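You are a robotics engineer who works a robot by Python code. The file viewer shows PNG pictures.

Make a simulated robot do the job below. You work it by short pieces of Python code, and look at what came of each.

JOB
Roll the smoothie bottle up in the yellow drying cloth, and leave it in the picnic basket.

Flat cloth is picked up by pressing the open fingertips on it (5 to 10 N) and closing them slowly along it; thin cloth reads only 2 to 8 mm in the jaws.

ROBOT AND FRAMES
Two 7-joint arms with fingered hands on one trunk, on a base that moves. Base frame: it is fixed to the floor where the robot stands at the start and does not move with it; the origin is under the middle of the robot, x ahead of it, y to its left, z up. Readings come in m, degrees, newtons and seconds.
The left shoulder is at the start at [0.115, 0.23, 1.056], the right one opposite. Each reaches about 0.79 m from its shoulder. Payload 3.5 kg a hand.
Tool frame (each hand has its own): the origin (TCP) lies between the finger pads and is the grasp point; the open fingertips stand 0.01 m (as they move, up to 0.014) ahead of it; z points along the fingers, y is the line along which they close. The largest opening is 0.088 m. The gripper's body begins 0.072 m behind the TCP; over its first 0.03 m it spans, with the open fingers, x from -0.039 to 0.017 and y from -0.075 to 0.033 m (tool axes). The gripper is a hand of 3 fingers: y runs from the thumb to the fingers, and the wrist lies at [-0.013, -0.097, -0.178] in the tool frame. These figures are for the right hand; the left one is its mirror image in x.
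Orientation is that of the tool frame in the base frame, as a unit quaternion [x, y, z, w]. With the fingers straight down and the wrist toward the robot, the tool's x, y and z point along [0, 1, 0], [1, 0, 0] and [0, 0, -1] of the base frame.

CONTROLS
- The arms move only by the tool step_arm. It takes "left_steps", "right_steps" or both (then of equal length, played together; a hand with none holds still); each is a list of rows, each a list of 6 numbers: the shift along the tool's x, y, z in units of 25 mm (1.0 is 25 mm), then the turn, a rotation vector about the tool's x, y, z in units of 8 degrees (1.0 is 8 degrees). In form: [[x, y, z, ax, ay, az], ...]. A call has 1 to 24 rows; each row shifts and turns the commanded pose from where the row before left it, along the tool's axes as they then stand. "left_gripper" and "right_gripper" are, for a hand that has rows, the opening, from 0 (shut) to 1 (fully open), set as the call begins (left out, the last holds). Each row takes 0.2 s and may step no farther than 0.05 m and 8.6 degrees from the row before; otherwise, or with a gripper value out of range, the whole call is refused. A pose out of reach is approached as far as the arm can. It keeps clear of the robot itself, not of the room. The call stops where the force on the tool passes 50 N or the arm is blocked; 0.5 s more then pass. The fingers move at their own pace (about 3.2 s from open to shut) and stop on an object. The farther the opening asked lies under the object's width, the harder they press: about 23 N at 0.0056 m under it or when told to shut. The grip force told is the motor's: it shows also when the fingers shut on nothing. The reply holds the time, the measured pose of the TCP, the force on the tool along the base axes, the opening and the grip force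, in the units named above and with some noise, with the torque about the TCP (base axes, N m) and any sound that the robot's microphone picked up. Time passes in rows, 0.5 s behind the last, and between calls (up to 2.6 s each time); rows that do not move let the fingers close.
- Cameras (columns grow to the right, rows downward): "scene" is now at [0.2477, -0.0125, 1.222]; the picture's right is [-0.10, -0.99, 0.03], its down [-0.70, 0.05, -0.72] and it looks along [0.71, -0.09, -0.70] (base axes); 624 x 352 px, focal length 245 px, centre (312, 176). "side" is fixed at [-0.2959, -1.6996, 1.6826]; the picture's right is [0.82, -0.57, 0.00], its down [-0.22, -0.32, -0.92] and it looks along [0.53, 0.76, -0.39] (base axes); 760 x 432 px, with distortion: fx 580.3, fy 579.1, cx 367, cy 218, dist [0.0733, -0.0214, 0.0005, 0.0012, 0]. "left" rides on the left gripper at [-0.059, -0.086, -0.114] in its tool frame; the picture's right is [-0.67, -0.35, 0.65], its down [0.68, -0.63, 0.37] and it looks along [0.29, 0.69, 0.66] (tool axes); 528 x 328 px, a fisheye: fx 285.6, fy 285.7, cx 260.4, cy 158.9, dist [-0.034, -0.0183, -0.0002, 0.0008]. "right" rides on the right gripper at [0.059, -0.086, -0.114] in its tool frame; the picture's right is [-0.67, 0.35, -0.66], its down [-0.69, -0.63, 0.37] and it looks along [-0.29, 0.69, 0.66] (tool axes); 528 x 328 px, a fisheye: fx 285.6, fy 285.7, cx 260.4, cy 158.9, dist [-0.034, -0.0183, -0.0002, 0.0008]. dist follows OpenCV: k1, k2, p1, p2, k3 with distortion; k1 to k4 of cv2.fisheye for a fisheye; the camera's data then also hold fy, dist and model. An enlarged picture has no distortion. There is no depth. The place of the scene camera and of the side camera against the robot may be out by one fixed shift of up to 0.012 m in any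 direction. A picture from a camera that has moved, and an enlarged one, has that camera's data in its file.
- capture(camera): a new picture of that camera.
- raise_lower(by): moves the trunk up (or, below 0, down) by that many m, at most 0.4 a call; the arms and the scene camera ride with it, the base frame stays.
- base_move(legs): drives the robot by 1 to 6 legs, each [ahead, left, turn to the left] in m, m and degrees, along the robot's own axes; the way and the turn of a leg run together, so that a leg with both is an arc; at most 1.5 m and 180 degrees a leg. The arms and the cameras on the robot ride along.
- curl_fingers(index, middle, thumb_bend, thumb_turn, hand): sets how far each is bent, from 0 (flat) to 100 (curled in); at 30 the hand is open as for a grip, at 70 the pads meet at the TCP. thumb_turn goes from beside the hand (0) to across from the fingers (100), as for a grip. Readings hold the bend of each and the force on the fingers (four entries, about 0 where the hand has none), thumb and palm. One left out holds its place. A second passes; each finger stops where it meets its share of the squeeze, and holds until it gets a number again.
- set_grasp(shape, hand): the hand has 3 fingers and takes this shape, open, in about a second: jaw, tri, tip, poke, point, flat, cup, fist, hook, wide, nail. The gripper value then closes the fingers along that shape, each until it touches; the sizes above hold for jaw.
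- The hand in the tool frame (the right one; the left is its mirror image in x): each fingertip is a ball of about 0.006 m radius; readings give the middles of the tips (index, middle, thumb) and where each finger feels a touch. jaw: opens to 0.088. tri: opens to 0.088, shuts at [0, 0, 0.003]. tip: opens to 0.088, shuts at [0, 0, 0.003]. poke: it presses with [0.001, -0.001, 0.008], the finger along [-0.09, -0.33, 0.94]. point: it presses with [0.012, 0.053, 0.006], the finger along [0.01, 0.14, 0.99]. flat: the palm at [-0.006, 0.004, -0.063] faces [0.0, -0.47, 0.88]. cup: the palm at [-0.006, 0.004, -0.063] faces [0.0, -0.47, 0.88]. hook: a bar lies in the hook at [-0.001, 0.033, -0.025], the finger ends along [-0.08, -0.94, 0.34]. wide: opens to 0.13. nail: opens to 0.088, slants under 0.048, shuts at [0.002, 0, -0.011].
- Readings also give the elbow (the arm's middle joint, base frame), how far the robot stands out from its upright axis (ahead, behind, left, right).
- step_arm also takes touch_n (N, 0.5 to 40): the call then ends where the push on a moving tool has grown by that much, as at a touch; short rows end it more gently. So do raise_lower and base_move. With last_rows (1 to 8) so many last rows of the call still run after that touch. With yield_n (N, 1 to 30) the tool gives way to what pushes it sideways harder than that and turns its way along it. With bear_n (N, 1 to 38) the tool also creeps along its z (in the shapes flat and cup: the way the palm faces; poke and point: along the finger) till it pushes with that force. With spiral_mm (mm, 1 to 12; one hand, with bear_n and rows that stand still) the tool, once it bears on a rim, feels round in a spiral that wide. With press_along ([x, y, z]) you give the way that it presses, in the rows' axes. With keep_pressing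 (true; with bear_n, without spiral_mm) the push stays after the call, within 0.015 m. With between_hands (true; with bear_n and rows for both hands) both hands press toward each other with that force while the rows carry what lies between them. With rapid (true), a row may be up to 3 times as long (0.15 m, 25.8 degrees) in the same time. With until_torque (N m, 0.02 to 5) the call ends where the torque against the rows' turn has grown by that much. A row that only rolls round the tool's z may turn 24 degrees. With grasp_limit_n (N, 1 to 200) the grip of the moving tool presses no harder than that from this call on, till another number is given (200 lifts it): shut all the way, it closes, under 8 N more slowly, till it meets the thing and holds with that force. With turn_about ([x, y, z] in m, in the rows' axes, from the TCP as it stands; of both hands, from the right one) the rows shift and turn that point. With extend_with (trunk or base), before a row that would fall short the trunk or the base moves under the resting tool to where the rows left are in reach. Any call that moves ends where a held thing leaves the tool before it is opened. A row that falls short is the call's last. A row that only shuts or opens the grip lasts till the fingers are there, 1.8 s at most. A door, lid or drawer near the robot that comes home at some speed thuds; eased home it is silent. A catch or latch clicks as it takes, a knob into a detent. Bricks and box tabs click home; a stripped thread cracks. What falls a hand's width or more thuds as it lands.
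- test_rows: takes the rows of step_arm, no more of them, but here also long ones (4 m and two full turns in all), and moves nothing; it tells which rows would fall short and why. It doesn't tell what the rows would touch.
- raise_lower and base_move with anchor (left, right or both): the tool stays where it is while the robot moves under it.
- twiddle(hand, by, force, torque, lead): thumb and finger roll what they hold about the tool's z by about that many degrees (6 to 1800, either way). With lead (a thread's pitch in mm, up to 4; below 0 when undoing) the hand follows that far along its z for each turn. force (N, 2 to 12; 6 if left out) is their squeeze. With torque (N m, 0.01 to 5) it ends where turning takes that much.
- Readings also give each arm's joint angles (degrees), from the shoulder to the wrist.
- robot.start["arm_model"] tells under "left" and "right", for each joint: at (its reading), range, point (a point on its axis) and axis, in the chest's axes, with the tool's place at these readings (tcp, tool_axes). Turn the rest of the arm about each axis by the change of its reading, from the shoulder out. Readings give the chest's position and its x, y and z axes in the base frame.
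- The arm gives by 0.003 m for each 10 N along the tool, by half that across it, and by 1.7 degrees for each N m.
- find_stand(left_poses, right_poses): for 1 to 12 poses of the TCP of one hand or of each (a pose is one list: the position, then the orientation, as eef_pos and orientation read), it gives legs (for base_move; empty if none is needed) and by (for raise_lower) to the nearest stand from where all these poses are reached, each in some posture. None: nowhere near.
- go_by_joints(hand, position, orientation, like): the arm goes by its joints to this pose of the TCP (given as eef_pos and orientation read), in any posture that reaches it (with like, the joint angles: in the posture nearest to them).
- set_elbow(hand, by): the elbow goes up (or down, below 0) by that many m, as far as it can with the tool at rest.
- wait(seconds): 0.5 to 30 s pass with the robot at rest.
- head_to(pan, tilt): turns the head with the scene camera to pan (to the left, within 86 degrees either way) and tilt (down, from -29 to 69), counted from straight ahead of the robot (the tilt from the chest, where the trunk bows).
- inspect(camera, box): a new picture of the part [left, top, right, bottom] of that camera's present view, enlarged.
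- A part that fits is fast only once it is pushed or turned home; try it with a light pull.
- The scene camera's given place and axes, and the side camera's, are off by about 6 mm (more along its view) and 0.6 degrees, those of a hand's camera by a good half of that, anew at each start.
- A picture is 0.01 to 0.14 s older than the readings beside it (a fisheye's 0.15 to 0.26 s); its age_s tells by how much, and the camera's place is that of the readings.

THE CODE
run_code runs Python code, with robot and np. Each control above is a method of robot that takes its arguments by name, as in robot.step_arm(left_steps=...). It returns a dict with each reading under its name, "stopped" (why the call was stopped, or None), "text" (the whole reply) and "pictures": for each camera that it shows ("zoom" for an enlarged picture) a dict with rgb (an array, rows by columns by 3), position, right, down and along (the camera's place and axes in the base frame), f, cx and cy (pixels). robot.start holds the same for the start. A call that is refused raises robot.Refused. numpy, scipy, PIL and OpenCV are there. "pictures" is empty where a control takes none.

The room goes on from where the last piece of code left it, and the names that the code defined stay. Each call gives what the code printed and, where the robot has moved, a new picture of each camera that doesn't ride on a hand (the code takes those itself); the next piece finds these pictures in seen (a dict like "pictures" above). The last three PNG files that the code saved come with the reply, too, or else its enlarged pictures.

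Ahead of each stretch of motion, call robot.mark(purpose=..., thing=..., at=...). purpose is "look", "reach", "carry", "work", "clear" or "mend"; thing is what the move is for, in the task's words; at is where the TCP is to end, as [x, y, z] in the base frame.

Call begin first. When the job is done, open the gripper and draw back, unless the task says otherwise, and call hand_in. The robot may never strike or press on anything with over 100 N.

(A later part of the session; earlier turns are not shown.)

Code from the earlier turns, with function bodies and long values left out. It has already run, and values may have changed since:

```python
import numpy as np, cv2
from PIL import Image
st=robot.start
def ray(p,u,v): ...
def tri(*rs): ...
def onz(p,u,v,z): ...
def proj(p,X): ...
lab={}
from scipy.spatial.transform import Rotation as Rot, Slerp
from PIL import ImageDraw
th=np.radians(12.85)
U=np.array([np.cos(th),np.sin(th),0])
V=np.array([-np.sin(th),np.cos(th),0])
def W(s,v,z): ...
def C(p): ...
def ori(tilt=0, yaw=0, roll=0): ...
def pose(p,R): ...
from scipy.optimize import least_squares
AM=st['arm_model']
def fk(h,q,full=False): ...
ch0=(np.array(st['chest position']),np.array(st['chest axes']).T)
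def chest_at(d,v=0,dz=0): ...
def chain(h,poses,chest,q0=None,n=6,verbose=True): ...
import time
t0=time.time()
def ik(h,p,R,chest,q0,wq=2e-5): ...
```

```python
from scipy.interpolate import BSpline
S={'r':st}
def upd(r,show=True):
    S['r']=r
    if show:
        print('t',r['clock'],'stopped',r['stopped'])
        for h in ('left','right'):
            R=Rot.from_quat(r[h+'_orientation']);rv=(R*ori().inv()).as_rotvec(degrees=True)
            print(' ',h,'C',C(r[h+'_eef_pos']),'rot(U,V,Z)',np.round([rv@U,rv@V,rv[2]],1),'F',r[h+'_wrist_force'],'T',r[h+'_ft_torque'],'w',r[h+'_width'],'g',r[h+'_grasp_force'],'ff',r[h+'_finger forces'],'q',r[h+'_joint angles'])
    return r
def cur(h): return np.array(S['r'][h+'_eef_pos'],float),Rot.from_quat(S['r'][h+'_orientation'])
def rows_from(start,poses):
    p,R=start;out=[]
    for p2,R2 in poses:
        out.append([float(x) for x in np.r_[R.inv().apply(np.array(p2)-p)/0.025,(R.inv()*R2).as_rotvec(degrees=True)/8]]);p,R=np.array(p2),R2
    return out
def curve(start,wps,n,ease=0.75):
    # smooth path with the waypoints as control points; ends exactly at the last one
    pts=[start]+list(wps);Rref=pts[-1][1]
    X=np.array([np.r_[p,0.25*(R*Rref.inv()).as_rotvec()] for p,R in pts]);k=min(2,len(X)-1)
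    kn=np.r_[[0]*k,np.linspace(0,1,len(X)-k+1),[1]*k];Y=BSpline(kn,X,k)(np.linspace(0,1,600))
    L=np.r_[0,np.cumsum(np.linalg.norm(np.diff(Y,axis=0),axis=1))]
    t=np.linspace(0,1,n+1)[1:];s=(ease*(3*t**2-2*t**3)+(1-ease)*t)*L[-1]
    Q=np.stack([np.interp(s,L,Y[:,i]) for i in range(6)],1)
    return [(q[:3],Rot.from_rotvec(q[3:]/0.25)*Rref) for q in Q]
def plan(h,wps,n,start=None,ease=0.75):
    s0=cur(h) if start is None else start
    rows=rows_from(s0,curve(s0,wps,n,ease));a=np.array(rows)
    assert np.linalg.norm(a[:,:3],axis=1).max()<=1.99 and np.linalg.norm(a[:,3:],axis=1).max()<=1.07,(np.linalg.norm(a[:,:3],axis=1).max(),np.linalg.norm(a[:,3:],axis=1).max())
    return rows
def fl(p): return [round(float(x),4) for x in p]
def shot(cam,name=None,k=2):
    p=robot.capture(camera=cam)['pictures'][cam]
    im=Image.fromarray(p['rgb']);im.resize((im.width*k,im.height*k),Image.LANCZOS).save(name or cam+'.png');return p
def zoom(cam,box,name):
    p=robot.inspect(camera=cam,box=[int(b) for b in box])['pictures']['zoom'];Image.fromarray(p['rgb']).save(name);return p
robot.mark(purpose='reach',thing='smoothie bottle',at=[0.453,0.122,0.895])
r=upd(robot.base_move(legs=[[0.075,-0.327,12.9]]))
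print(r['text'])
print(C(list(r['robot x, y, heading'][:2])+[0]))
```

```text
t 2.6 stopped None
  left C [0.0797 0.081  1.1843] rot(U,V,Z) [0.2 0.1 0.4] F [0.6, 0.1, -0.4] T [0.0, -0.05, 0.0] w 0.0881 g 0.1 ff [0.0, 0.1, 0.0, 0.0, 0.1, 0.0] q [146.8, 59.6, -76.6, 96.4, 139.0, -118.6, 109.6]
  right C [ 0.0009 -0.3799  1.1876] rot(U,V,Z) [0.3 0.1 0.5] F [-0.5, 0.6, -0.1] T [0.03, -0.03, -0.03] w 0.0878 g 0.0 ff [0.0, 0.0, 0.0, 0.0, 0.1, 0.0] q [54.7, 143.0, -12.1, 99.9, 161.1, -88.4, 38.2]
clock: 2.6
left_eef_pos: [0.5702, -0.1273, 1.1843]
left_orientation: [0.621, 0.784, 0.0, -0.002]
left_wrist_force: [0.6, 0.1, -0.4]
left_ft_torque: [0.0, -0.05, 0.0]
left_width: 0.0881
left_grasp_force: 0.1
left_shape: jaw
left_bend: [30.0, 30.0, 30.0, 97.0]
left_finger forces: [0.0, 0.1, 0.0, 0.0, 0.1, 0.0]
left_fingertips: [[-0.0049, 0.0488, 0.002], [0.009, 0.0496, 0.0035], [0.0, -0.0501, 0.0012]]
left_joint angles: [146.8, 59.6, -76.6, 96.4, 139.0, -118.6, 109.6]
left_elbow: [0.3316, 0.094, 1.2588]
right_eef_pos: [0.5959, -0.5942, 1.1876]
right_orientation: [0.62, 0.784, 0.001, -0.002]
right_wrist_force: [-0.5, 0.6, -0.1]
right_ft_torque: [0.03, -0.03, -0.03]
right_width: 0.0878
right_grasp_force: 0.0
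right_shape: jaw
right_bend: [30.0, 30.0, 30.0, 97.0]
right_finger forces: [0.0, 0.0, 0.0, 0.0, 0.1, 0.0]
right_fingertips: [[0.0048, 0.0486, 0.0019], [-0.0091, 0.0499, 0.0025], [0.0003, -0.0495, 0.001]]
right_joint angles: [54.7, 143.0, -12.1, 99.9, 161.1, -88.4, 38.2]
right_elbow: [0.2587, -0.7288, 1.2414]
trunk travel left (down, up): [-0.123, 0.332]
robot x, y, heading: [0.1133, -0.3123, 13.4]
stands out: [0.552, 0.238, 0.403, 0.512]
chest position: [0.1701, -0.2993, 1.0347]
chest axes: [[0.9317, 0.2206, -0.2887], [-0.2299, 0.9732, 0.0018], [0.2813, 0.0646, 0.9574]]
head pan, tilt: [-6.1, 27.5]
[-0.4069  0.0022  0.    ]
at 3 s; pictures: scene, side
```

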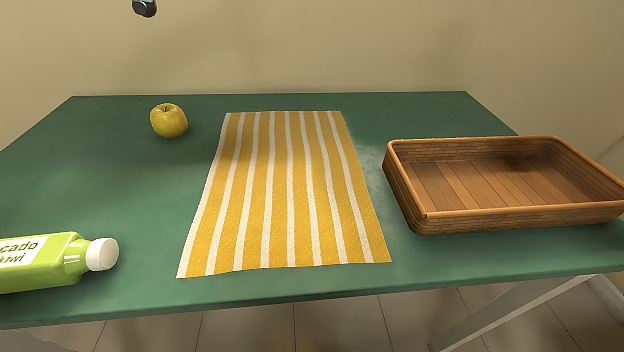

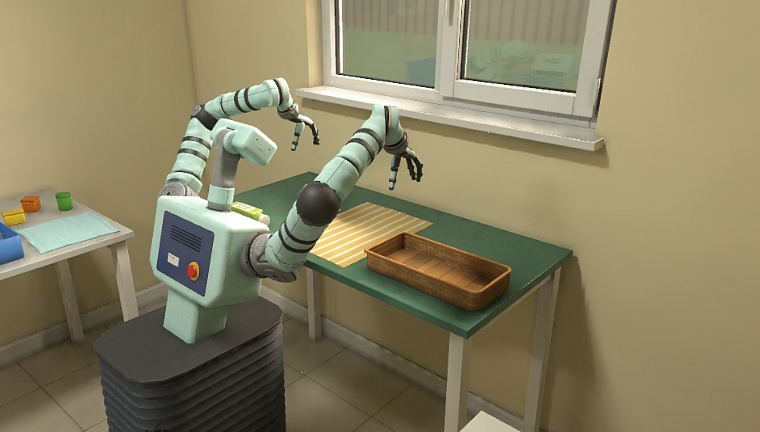

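```python
sc1=seen['scene']
for n,q in [('NL',(176,278)),('NR',(392,262)),('FL',(226,112)),('FR',(341,111))]: print(n,C(onz(sc1,*q,0.868)))
Lc=np.mean([lab[k][0] for k in lab],0);print('label',Lc,C(Lc))
ax=(lab['TR'][0]+lab['BR'][0]-lab['TL'][0]-lab['BL'][0]);print('heading',np.degrees(np.arctan2(ax[0],-ax[1])))
G=np.array([0.4535,0.1205,0.894])
rows=plan('left',[(G+[0,0,0.2],ori(0,3.8)),(G+[0,0,0.085],ori(0,3.8))],12)
print(robot.test_rows(left_steps=rows)['text'])
print(robot.test_rows(left_steps=rows_from(cur('left'),[(G+[0,0,0.1],ori(0,3.8)),(G,ori(0,3.8)),(G+[0,0,0.06],ori(0,3.8)),(W(0.22,0.01,0.95),ori()),(W(0.22,0.01,0.895),ori()),(W(0.22,0.01,0.95),ori()),(W(0.05,0.1,0.875),ori()),(W(0.15,0.1,0.99),ori(15)),(W(0.27,0.1,0.9),ori(25))]))['text'])
print(robot.test_rows(right_steps=rows_from(cur('right'),[(W(0.05,-0.1,0.95),ori()),(W(0.05,-0.1,0.875),ori()),(W(0.15,-0.1,0.99),ori(15)),(W(0.27,-0.1,0.9),ori(25))]))['text'])
```

```text
NL [0.0052 0.1614 0.868 ]
NR [ 0.0039 -0.157   0.868 ]
FL [0.4691 0.1621 0.868 ]
FR [ 0.4606 -0.16    0.868 ]
label [0.4517 0.1283 0.9237] [0.021  0.3565 0.9237]
heading 16.725470653261414
every row is in reach
left fingertips at the last pose, as now bent (base frame): [[0.499, 0.131, 0.977], [0.496, 0.145, 0.976], [0.403, 0.107, 0.978]]
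every row is in reach
left fingertips at the last pose, as now bent (base frame): [[0.793, -0.06, 0.878], [0.79, -0.047, 0.877], [0.704, -0.076, 0.921]]
right hand would fall short: row 1, 2, 3, 4 (row 1: joint 2 at its end (1 is at the shoulder); short by 0.009 m and 0.0 degrees; another posture of the arm reaches the last pose; with extend_with the robot looks for a place from which the rows are in reach)
right fingertips at the last pose, as now bent (base frame): [[0.835, -0.247, 0.878], [0.839, -0.26, 0.877], [0.749, -0.271, 0.921]]
at 3 s; pictures: scene, side
```

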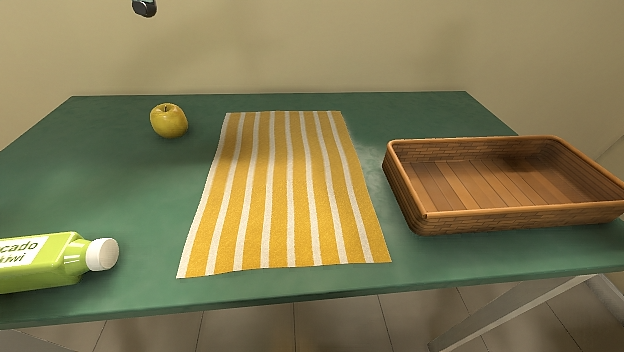

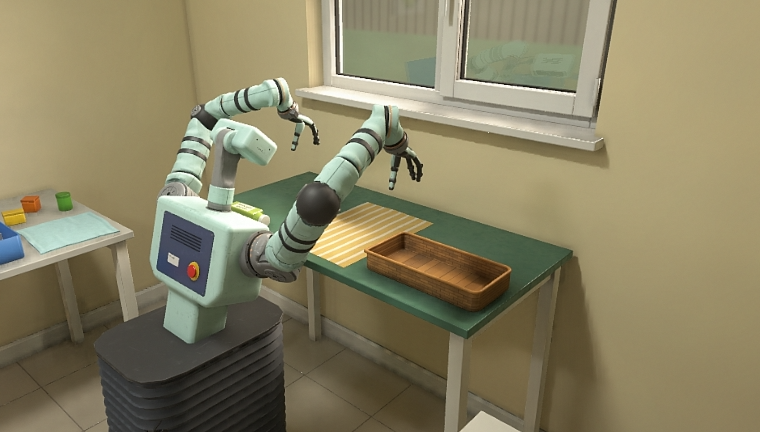

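```python
robot.mark(purpose='reach',thing='smoothie bottle',at=fl(G))
rows=plan('left',[(G+[0,0,0.2],ori(0,3.8)),(G+[0,0,0.065],ori(0,3.8))],13)
r=upd(robot.step_arm(left_steps=rows,left_gripper=1.0))
p=robot.capture(camera='left')['pictures']['left'];L1=p
def overlay(p,pts,name,k=2,lines=()):
    im=Image.fromarray(p['rgb']);im=im.resize((im.width*k,im.height*k),Image.LANCZOS);d=ImageDraw.Draw(im)
    if len(pts):
        for q in proj(p,np.array(pts,float))*k: d.ellipse([q[0]-3,q[1]-3,q[0]+3,q[1]+3],outline='red',width=2)
    for l in lines:
        l=np.array(l,float);ll=np.concatenate([np.linspace(a,b,10) for a,b in zip(l[:-1],l[1:])]);d.line([tuple(q) for q in proj(p,ll)*k],fill='blue')
    im.save(name)
def tips(h): p,R=cur(h);return p+R.apply(np.array(S['r'][h+'_fingertips']))
overlay(p,[lab[k][0] for k in lab]+list(tips('left')),'l.png')
```

```text
t 6.2 stopped None
  left C [0.0183 0.3495 0.9585] rot(U,V,Z) [-0.1 -0.2  3.7] F [-0.5, -0.3, 0.3] T [-0.02, -0.01, -0.03] w 0.0881 g 0.1 ff [0.0, 0.1, 0.0, 0.1, 0.1, 0.0] q [112.8, 121.3, -82.6, 139.5, 104.9, -75.8, 73.5]
  right C [ 0.0005 -0.3774  1.1876] rot(U,V,Z) [0.2 0.1 0.5] F [-0.9, 0.1, -0.6] T [0.0, -0.01, 0.02] w 0.0878 g 0.1 ff [0.0, 0.1, 0.0, 0.0, 0.1, 0.0] q [54.5, 143.0, -12.0, 99.9, 161.1, -88.3, 38.2]
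at 6 s; pictures: scene, side, l.png
```

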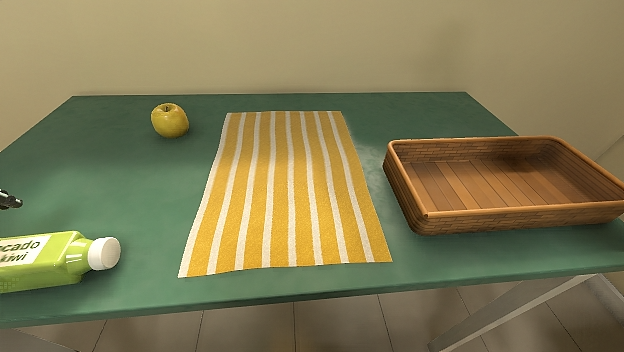

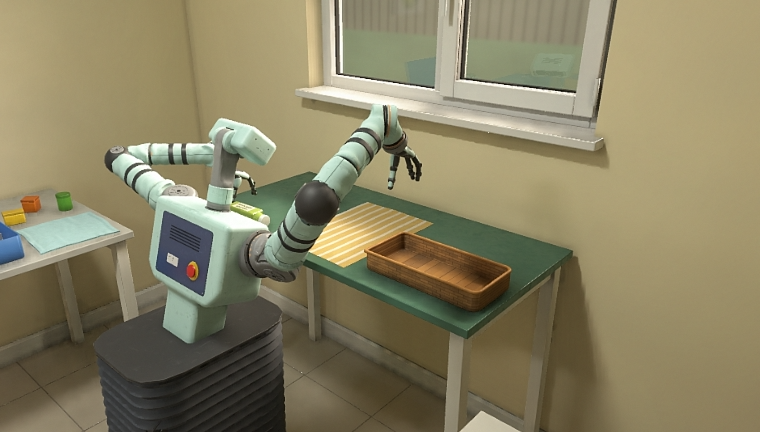

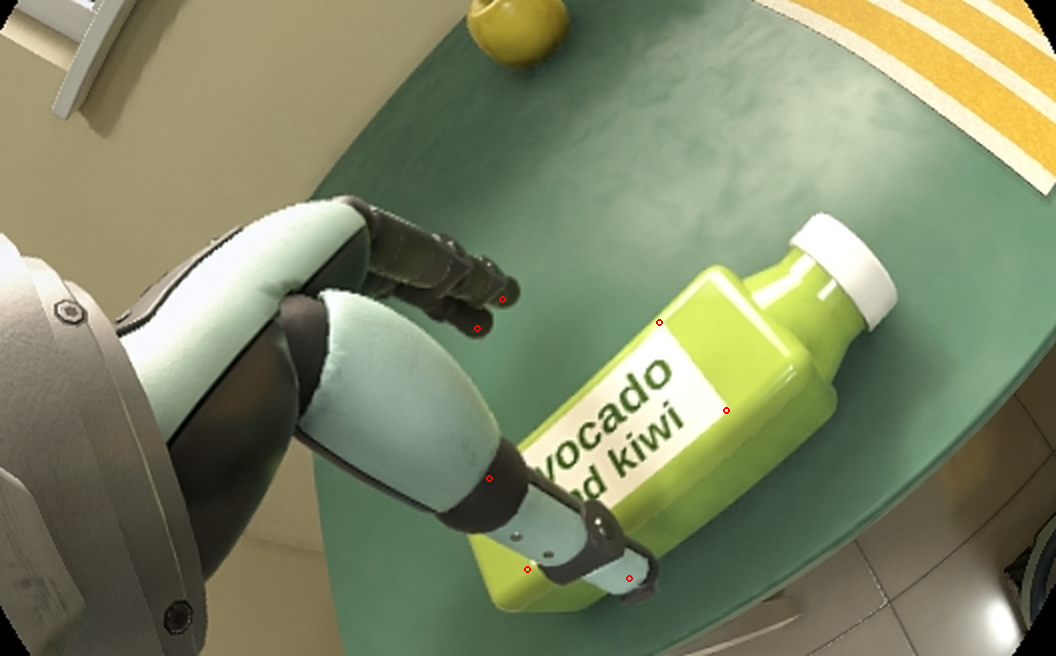

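```python
G=np.array([0.4525,0.1215,0.892])
r=upd(robot.step_arm(left_steps=plan('left',[(G,ori(0,3.8))],5)),False)
print(r['stopped'],r['left_wrist_force'])
r=upd(robot.step_arm(left_steps=[[0]*6],left_gripper=0.45))
print(r['text'])
p=shot('left')
```

```text
None [0.3, -1.1, 0.0]
t 9.1 stopped None
  left C [0.0193 0.3504 0.8913] rot(U,V,Z) [-0.2  0.4  3.8] F [-1.1, -0.5, 0.3] T [-0.02, 0.02, -0.02] w 0.0493 g 22.5 ff [12.6, 8.0, 0.1, 0.0, 21.5, 0.0] q [104.1, 119.4, -89.8, 142.4, 86.0, -64.1, 78.0]
  right C [ 0.0005 -0.3775  1.1875] rot(U,V,Z) [0.2 0.1 0.5] F [0.8, 0.5, -0.2] T [-0.02, -0.03, 0.0] w 0.0878 g 0.2 ff [0.1, 0.0, 0.0, 0.0, 0.0, 0.0] q [54.4, 143.0, -12.0, 99.9, 161.1, -88.3, 38.2]
clock: 9.1
left_eef_pos: [0.4514, 0.1219, 0.8913]
left_orientation: [0.597, 0.802, -0.004, -0.001]
left_wrist_force: [-1.1, -0.5, 0.3]
left_mean force: [-0.59, -0.02, -0.06]
left_ft_torque: [-0.02, 0.02, -0.02]
left_width: 0.0493
left_grasp_force: 22.5
left_shape: jaw
left_bend: [46.0, 47.0, 49.0, 100.0]
left_finger forces: [12.6, 8.0, 0.1, 0.0, 21.5, 0.0]
left_fingertips: [[-0.0053, 0.0323, 0.004], [0.0102, 0.0322, 0.0032], [0.0, -0.0309, 0.0026]]
left_touch: [[-0.0044, 0.0293, 0.0043], [0.0097, 0.0282, 0.0038], [0.0004, -0.0269, 0.0034]]
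left_joint angles: [104.1, 119.4, -89.8, 142.4, 86.0, -64.1, 78.0]
left_elbow: [0.0997, 0.2224, 1.1302]
right_eef_pos: [0.5949, -0.5919, 1.1875]
right_orientation: [0.62, 0.784, 0.0, -0.002]
right_wrist_force: [0.8, 0.5, -0.2]
right_mean force: [0.09, -0.12, -0.13]
right_ft_torque: [-0.02, -0.03, 0.0]
right_width: 0.0878
right_grasp_force: 0.2
right_shape: jaw
right_bend: [30.0, 30.0, 30.0, 97.0]
right_finger forces: [0.1, 0.0, 0.0, 0.0, 0.0, 0.0]
right_fingertips: [[0.0048, 0.0486, 0.0019], [-0.0091, 0.0499, 0.0025], [0.0003, -0.0495, 0.001]]
right_joint angles: [54.4, 143.0, -12.0, 99.9, 161.1, -88.3, 38.2]
right_elbow: [0.2593, -0.7247, 1.2463]
left joints allow a turn about the tool's z of: [90.0, -10.0]
trunk travel left (down, up): [-0.123, 0.332]
robot x, y, heading: [0.1133, -0.3121, 13.4]
stands out: [0.489, 0.238, 0.598, 0.51]
chest position: [0.1686, -0.2988, 1.0359]
chest axes: [[0.9321, 0.2202, -0.2875], [-0.2299, 0.9732, 0.0], [0.2797, 0.0661, 0.9578]]
head pan, tilt: [-6.1, 27.5]
at 9 s; pictures: scene, side, left.png
```

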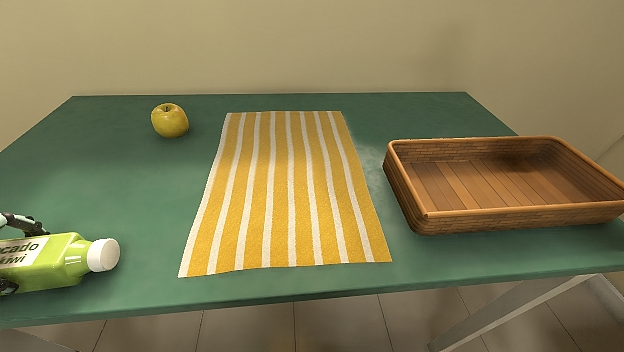

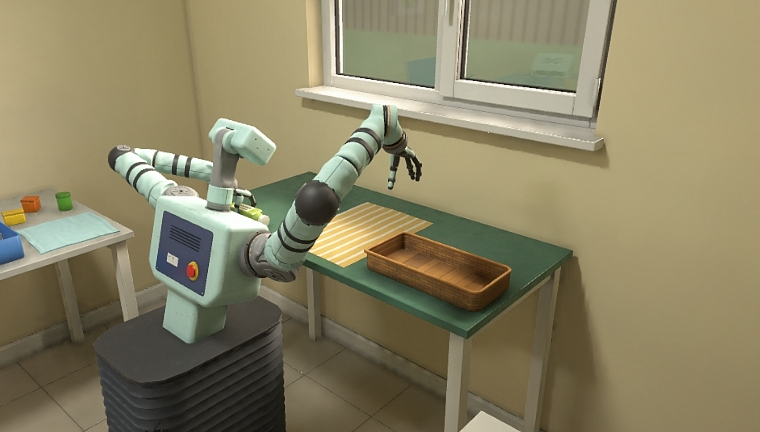

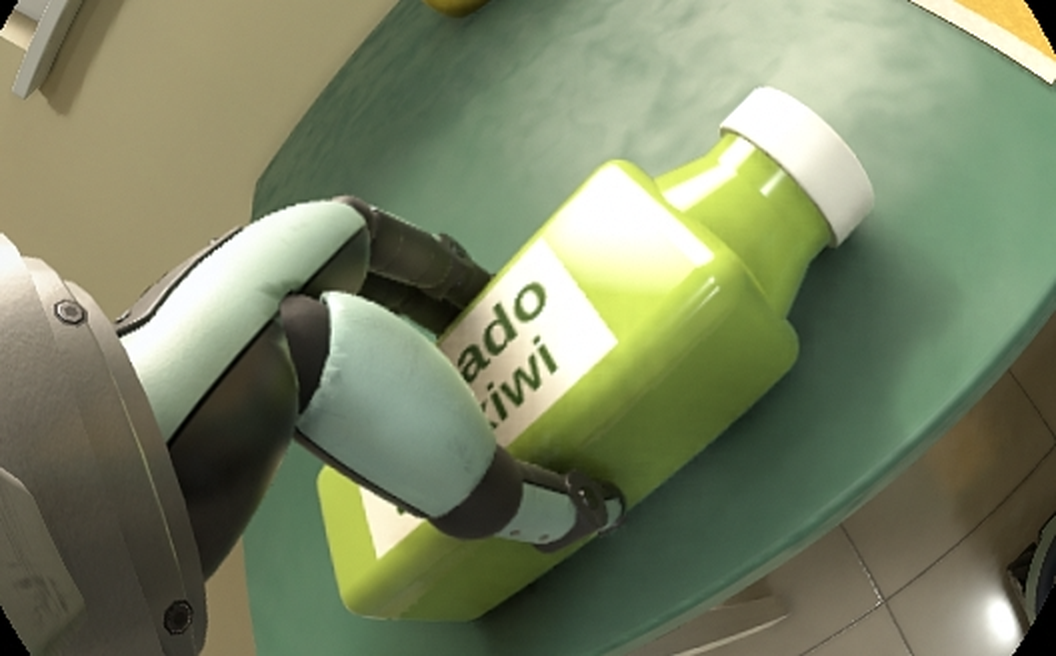

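```python
Pb=W(0.226,0.008,0.894)
robot.mark(purpose='carry',thing='smoothie bottle',at=fl(Pb))
p0,R0_=cur('left')
rows=plan('left',[(p0+[0,0,0.07],R0_),(Pb+[0,0,0.07],ori()),(Pb+[0,0,0.010],ori())],18,ease=0.9)
r=upd(robot.step_arm(left_steps=rows))
p=shot('left')
```

```text
t 13.9 stopped None
  left C [0.2284 0.0071 0.9052] rot(U,V,Z) [ 0.4 -0.3  0.2] F [0.3, -0.2, -4.9] T [0.01, 0.04, 0.02] w 0.0469 g 23.1 ff [13.0, 9.1, 0.0, 0.0, 22.1, 0.0] q [117.2, 38.2, -87.7, 85.1, 93.0, -84.5, 102.8]
  right C [ 0.0001 -0.3804  1.1884] rot(U,V,Z) [0.2 0.1 0.5] F [0.8, -0.5, -0.6] T [0.03, 0.0, 0.0] w 0.0878 g 0.0 ff [0.1, 0.0, 0.1, 0.0, 0.1, 0.0] q [55.0, 143.2, -12.2, 100.1, 161.2, -88.5, 38.3]
at 14 s; pictures: scene, side, left.png
```

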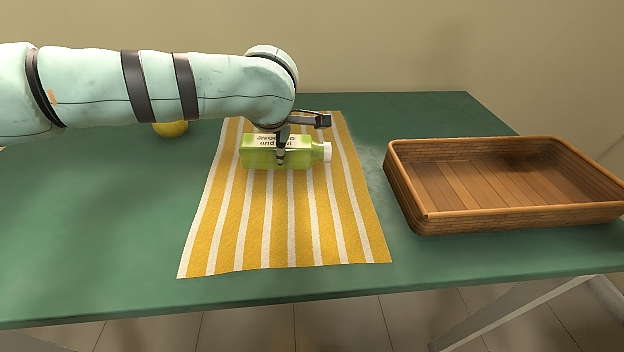

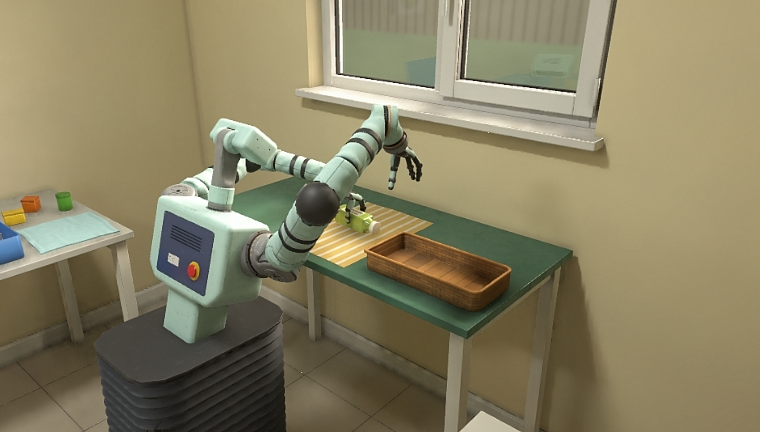

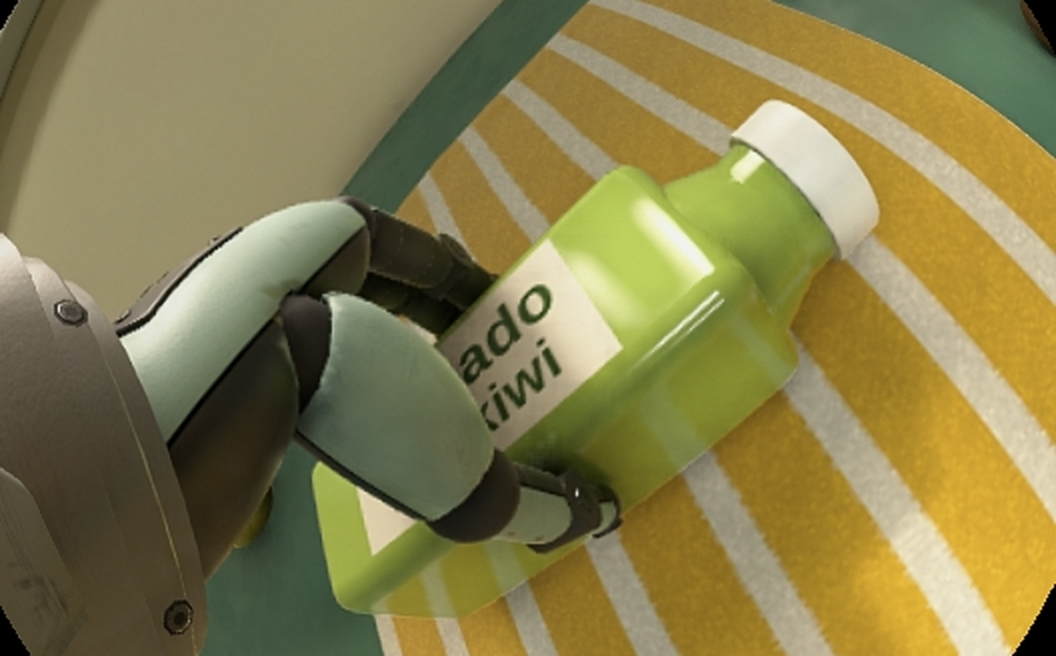

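```python
r=upd(robot.step_arm(left_steps=[[0,0,0.12,0,0,0]]*6,touch_n=3))
robot.mark(purpose='clear',thing='smoothie bottle',at=fl(Pb+[0,0,0.07]))
r=upd(robot.step_arm(left_steps=[[0]*6],left_gripper=0.8))
p=shot('left')
sc2=robot.capture(camera='scene')['pictures']['scene']
ze=zoom('scene',[165,215,405,300],'e.png')
```

```text
t 15.7 stopped stopped in row 6 (left hand): the force on the tool changed by as much as was asked; the commanded pose now lies on the row's line, as far along as the tool got
  left C [0.2275 0.0088 0.8929] rot(U,V,Z) [ 0.5 -0.2  0.1] F [-1.3, 1.0, -2.8] T [-0.02, 0.03, -0.01] w 0.0472 g 22.9 ff [13.4, 7.9, 0.0, 0.0, 21.3, 0.0] q [116.0, 37.9, -88.0, 85.4, 91.5, -83.7, 103.3]
  right C [ 0.0001 -0.3805  1.1883] rot(U,V,Z) [0.3 0.1 0.5] F [0.7, 0.1, 0.7] T [-0.01, -0.02, -0.03] w 0.0878 g 0.0 ff [0.0, 0.1, 0.0, 0.1, 0.0, 0.1] q [54.9, 143.1, -12.2, 100.0, 161.2, -88.4, 38.3]
t 17.1 stopped None
  left C [0.2272 0.0083 0.8924] rot(U,V,Z) [ 0.4 -0.3  0.1] F [0.5, -0.5, 0.8] T [0.02, 0.01, 0.02] w 0.0731 g 0.0 ff [0.0, 0.0, 0.0, 0.0, 0.0, 0.1] q [116.0, 37.8, -88.1, 85.5, 91.3, -83.7, 103.6]
  right C [-0.0002 -0.3806  1.1884] rot(U,V,Z) [0.2 0.1 0.5] F [-0.6, 0.0, 0.2] T [0.03, -0.01, 0.01] w 0.0878 g 0.1 ff [0.0, 0.0, 0.1, 0.0, 0.0, 0.0] q [54.9, 143.1, -12.2, 100.0, 161.2, -88.4, 38.3]
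at 17 s; pictures: scene, side, left.png, e.png
```

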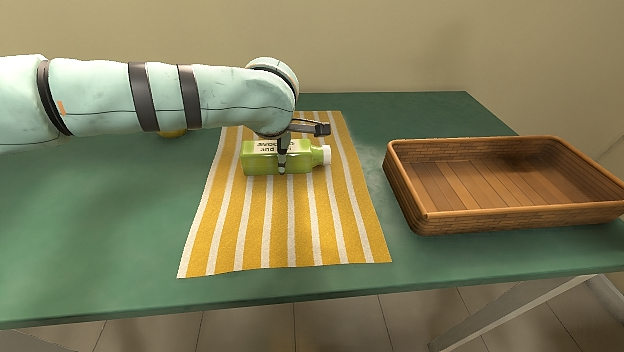

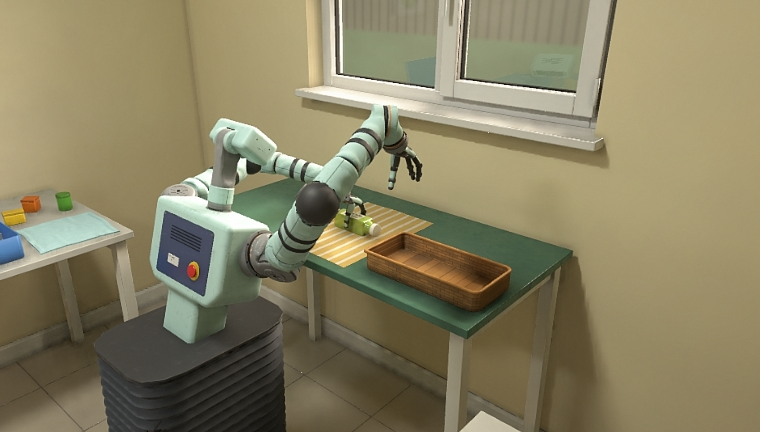

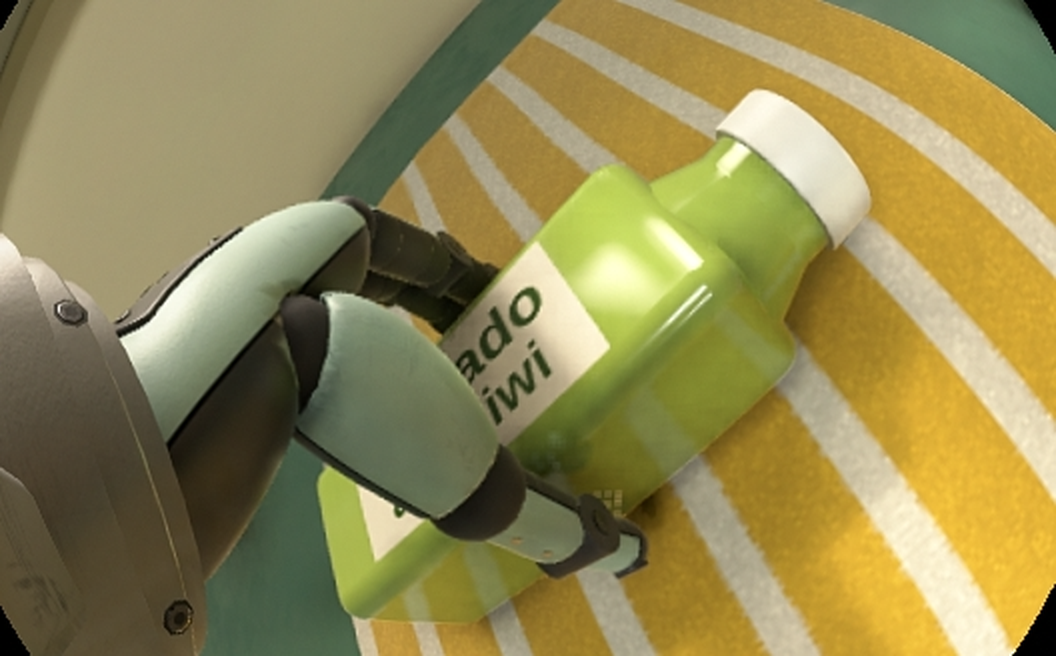

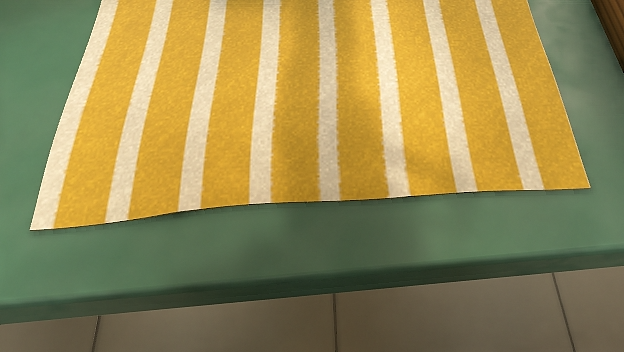

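```python
for q in [(30,230),(120,222),(190,210),(270,203),(390,197),(465,192),(590,188)]: print(C(onz(ze,*q,0.868)))
VL,VR=0.093,-0.099
robot.mark(purpose='reach',thing='near edge of the yellow drying cloth',at=fl(W(0.046,VL,0.878)))
p0,R0_=cur('left')
rows=plan('left',[(p0+[0,0,0.075],R0_),(W(0.07,VL,0.975),ori()),(W(0.046,VL,0.895),ori())],13,ease=0.8)
print(np.array([C(p) for p,_ in curve(cur('left'),[(p0+[0,0,0.075],R0_),(W(0.07,VL,0.975),ori()),(W(0.046,VL,0.895),ori())],13,0.8)])[:6])
wps=[(p0+[0,0,0.03],R0_),(p0+[0,0,0.075],R0_),(W(0.07,VL,0.975),ori()),(W(0.046,VL,0.895),ori())]
print(np.array([C(p) for p,_ in curve(cur('left'),wps,13,0.8)])[:6])
r=upd(robot.step_arm(left_steps=plan('left',wps,13,ease=0.8)))
robot.mark(purpose='reach',thing='near edge of the yellow drying cloth',at=fl(W(0.046,VR,0.878)))
try:
    r=upd(robot.go_by_joints(hand='right',position=fl(W(0.046,VR,0.965)),orientation=[float(x) for x in ori().as_quat()],like=[126,62,-88,132,104,-97,130]))
    print(r['text'][:300])
except robot.Refused as e: print('refused',e)
```

```text
[0.0049 0.1612 0.868 ]
[0.0055 0.1135 0.868 ]
[0.0093 0.0759 0.868 ]
[0.0098 0.0312 0.868 ]
[ 0.0079 -0.0376  0.868 ]
[ 0.0074 -0.0816  0.868 ]
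[ 0.0039 -0.1561  0.868 ]
[[0.227  0.0084 0.9006]
 [0.2251 0.0094 0.9154]
 [0.2185 0.013  0.9344]
 [0.204  0.0208 0.9529]
 [0.1821 0.0326 0.9652]
 [0.1563 0.0465 0.9706]]
[[0.2272 0.0083 0.901 ]
 [0.2272 0.0083 0.9168]
 [0.2272 0.0083 0.9385]
 [0.2164 0.0141 0.959 ]
 [0.1914 0.0276 0.9668]
 [0.1639 0.0424 0.9702]]
t 20.1 stopped None
  left C [0.0456 0.092  0.8944] rot(U,V,Z) [-0.2  0.   0.1] F [0.1, 0.0, -1.0] T [0.0, 0.01, -0.02] w 0.073 g 0.0 ff [0.0, 0.0, 0.0, 0.1, 0.0, 0.1] q [122.1, 61.0, -92.0, 136.3, 93.7, -94.9, 135.4]
  right C [-0.0002 -0.3803  1.1885] rot(U,V,Z) [0.2 0.1 0.5] F [-0.1, 0.9, 0.3] T [0.01, 0.0, 0.02] w 0.0878 g 0.0 ff [0.0, 0.1, 0.1, 0.0, 0.0, 0.0] q [54.7, 143.1, -12.1, 100.0, 161.2, -88.4, 38.2]
t 23.1 stopped None
  left C [0.046  0.0929 0.8945] rot(U,V,Z) [-0.1  0.2  0.1] F [0.8, 0.0, -0.6] T [-0.01, -0.03, 0.04] w 0.073 g 0.0 ff [0.1, 0.0, 0.0, 0.1, 0.0, 0.1] q [122.1, 61.0, -92.0, 136.5, 93.7, -94.9, 135.5]
  right C [ 0.0464 -0.0986  0.9646] rot(U,V,Z) [0.1 0.1 0.2] F [-0.4, 0.3, -0.2] T [-0.03, -0.03, -0.01] w 0.0879 g 0.0 ff [0.0, 0.0, 0.1, 0.1, 0.1, 0.0] q [128.7, 69.3, -85.6, 135.5, 107.9, -97.5, 126.8]
clock: 23.1
left_eef_pos: [0.5347, -0.1232, 0.8945]
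left_orientation: [0.623, 0.782, -0.002, 0.0]
left_wrist_force: [0.8, 0.0, -0.6]
left_ft_torque: [-0.01, -0.03, 0.04]
left_width: 0.073
left_grasp_force: 0.0
left_shape: jaw
left_bend: [38.0, 38.0, 37.0, 98.0]
left_finger forces: [0.1, 0.0, 0.0, 0.
at 23 s; pictures: scene, side
```

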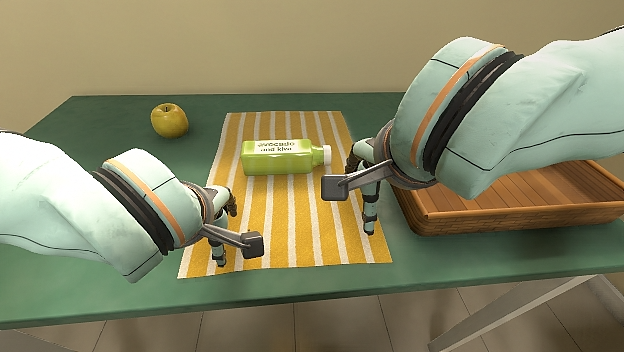

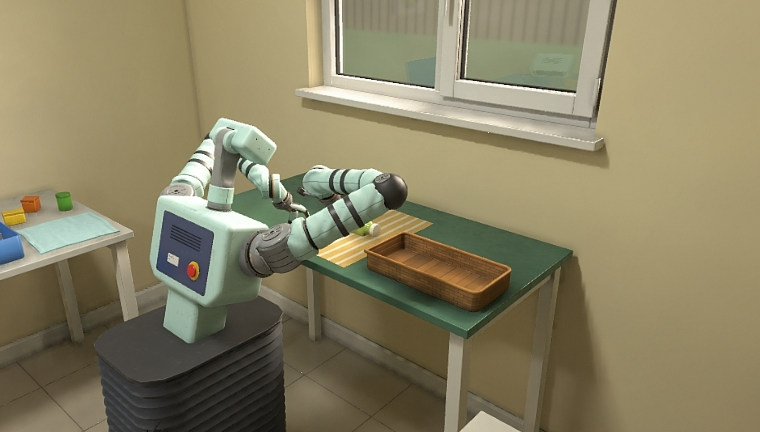

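```python
pl=robot.capture(camera='left')['pictures']['left'];pr=robot.capture(camera='right')['pictures']['right']
ln=[[W(0,0.158,0.868),W(0,-0.158,0.868)],[W(0.01,0.158,0.868),W(0.01,-0.158,0.868)]]
overlay(pl,list(tips('left')),'l.png',lines=ln);overlay(pr,list(tips('right'))+list(tips('left')),'r.png',lines=ln)
ze=robot.inspect(camera='scene',box=[165,180,325,290])['pictures']['zoom']
overlay(ze,list(tips('left')),'e.png',lines=ln)
print(S['r']['left_fingertips'])
```

```text
[[-0.0038, 0.0398, 0.0036], [0.0107, 0.0414, 0.0037], [0.0006, -0.0419, 0.0028]]
at 23 s; pictures: l.png, r.png, e.png
```

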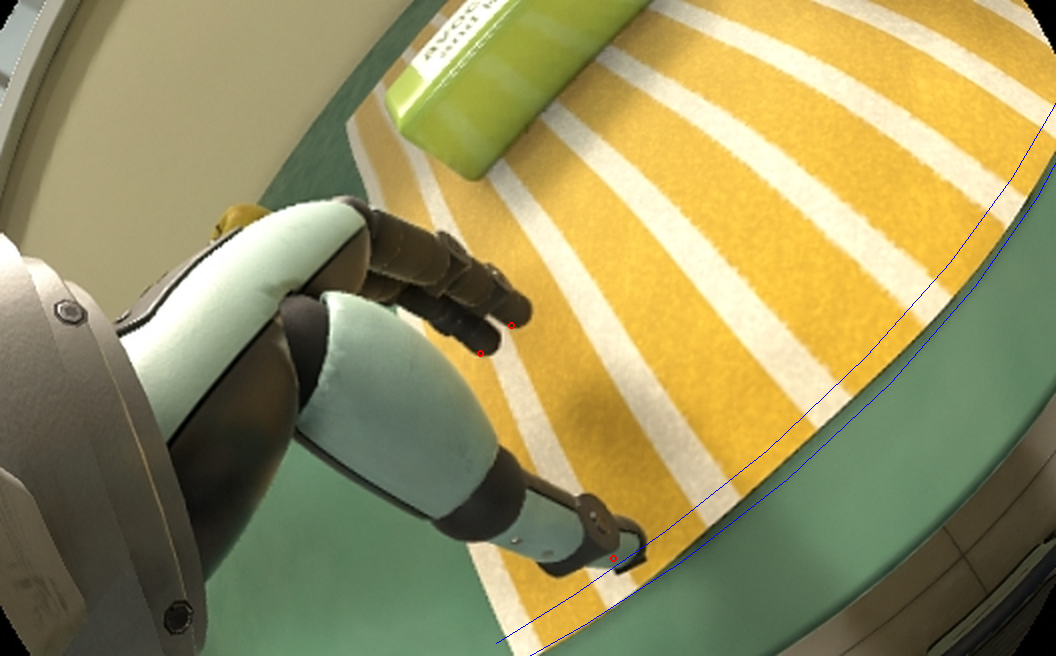

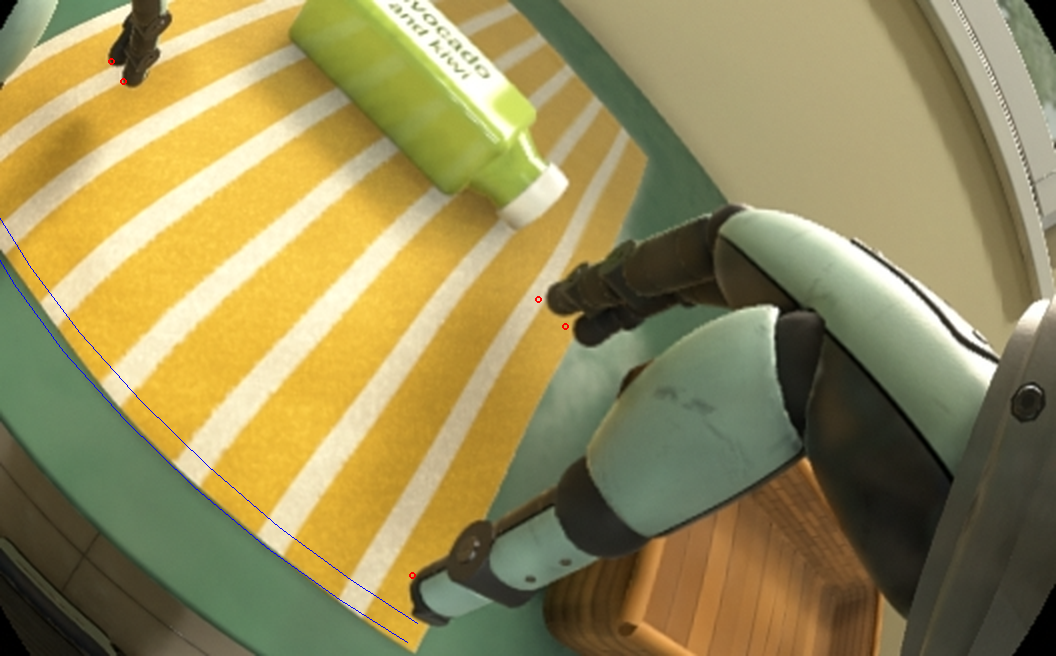

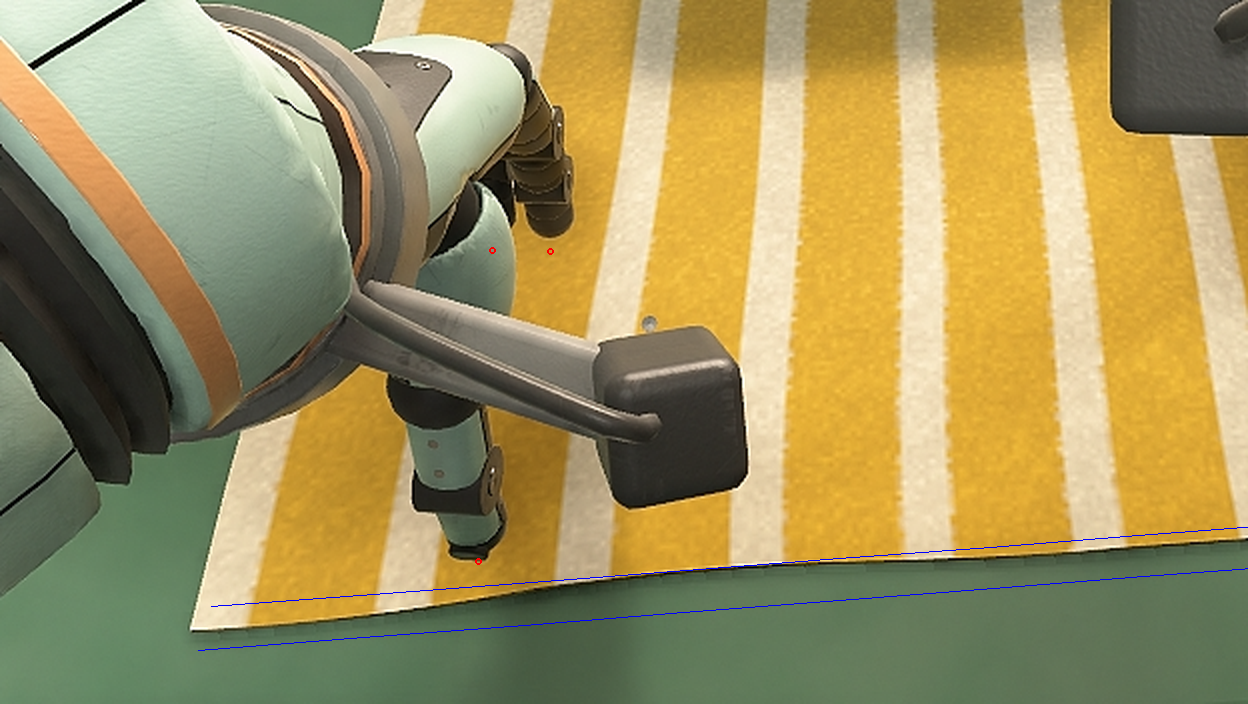

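```python
r=upd(robot.step_arm(left_steps=plan('left',[(W(0.047,VL,0.885),ori())],5),right_steps=plan('right',[(W(0.046,VR,0.885),ori())],5),left_gripper=0.68,right_gripper=0.68))
r=upd(robot.step_arm(left_steps=[[0]*6]*5,right_steps=[[0]*6]*5,bear_n=6))
print(r['text'])
pl=shot('left');pr=shot('right')
```

```text
t 25.2 stopped None
  left C [0.0481 0.0933 0.8845] rot(U,V,Z) [-0.1  0.2  0.1] F [0.6, -0.1, -0.7] T [0.01, 0.01, 0.0] w 0.0615 g 0.1 ff [0.0, 0.1, 0.0, 0.1, 0.0, 0.0] q [120.8, 60.5, -92.6, 136.5, 91.8, -94.8, 136.1]
  right C [ 0.045  -0.0995  0.8849] rot(U,V,Z) [ 0.   0.2 -0.3] F [-0.5, -0.5, -0.5] T [0.01, -0.01, -0.02] w 0.0613 g 0.1 ff [0.0, 0.0, 0.0, 0.0, 0.0, 0.0] q [118.6, 64.8, -91.0, 139.1, 92.0, -96.4, 135.5]
t 26.7 stopped None
  left C [0.0492 0.0932 0.8744] rot(U,V,Z) [-0.1  0.2  0.1] F [-0.4, -0.8, 0.0] T [-0.02, 0.01, 0.0] w 0.0615 g 0.0 ff [0.0, 0.0, 0.1, 0.0, 0.1, 0.0] q [119.5, 59.8, -93.3, 136.5, 89.8, -94.8, 137.0]
  right C [ 0.0444 -0.099   0.8759] rot(U,V,Z) [ 0.   0.2 -0.3] F [0.5, -0.3, -0.1] T [-0.01, -0.01, 0.01] w 0.0613 g 0.1 ff [0.0, 0.0, 0.1, 0.1, 0.1, 0.1] q [117.1, 64.2, -91.7, 139.3, 89.9, -96.4, 136.4]
clock: 26.7
left_eef_pos: [0.5377, -0.1222, 0.8744]
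left_orientation: [0.623, 0.782, -0.002, 0.0]
left_wrist_force: [-0.4, -0.8, 0.0]
left_mean force: [0.22, -0.05, 0.13]
left_ft_torque: [-0.02, 0.01, 0.0]
left_width: 0.0615
left_grasp_force: 0.0
left_shape: jaw
left_bend: [43.0, 43.0, 41.0, 99.0]
left_finger forces: [0.0, 0.0, 0.1, 0.0, 0.1, 0.0]
left_fingertips: [[-0.005, 0.0352, 0.0038], [0.009, 0.0361, 0.0031], [0.0001, -0.0355, 0.0028]]
left_joint angles: [119.5, 59.8, -93.3, 136.5, 89.8, -94.8, 137.0]
left_elbow: [0.3849, 0.1342, 1.1454]
right_eef_pos: [0.5758, -0.3106, 0.8759]
right_orientation: [0.625, 0.78, -0.001, -0.001]
right_wrist_force: [0.5, -0.3, -0.1]
right_mean force: [0.21, 0.22, 0.13]
right_ft_torque: [-0.01, -0.01, 0.01]
right_width: 0.0613
right_grasp_force: 0.1
right_shape: jaw
right_bend: [43.0, 43.0, 42.0, 99.0]
right_finger forces: [0.0, 0.0, 0.1, 0.1, 0.1, 0.1]
right_fingertips: [[0.0047, 0.0354, 0.0034], [-0.0094, 0.0361, 0.0028], [0.0007, -0.0361, 0.0036]]
right_joint angles: [117.1, 64.2, -91.7, 139.3, 89.9, -96.4, 136.4]
right_elbow: [0.5494, -0.6102, 1.1439]
left joints allow a turn about the tool's z of: [150.0, -80.0]
right joints allow a turn about the tool's z of: [30.0, -150.0]
trunk travel left (down, up): [-0.123, 0.332]
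robot x, y, heading: [0.1133, -0.3121, 13.4]
stands out: [0.517, 0.238, 0.44, 0.463]
chest position: [0.1713, -0.2961, 1.0356]
chest axes: [[0.9317, 0.2202, -0.2887], [-0.2299, 0.9732, 0.0001], [0.281, 0.0663, 0.9574]]
head pan, tilt: [-6.1, 27.5]
at 27 s; pictures: scene, side, left.png, right.png
```

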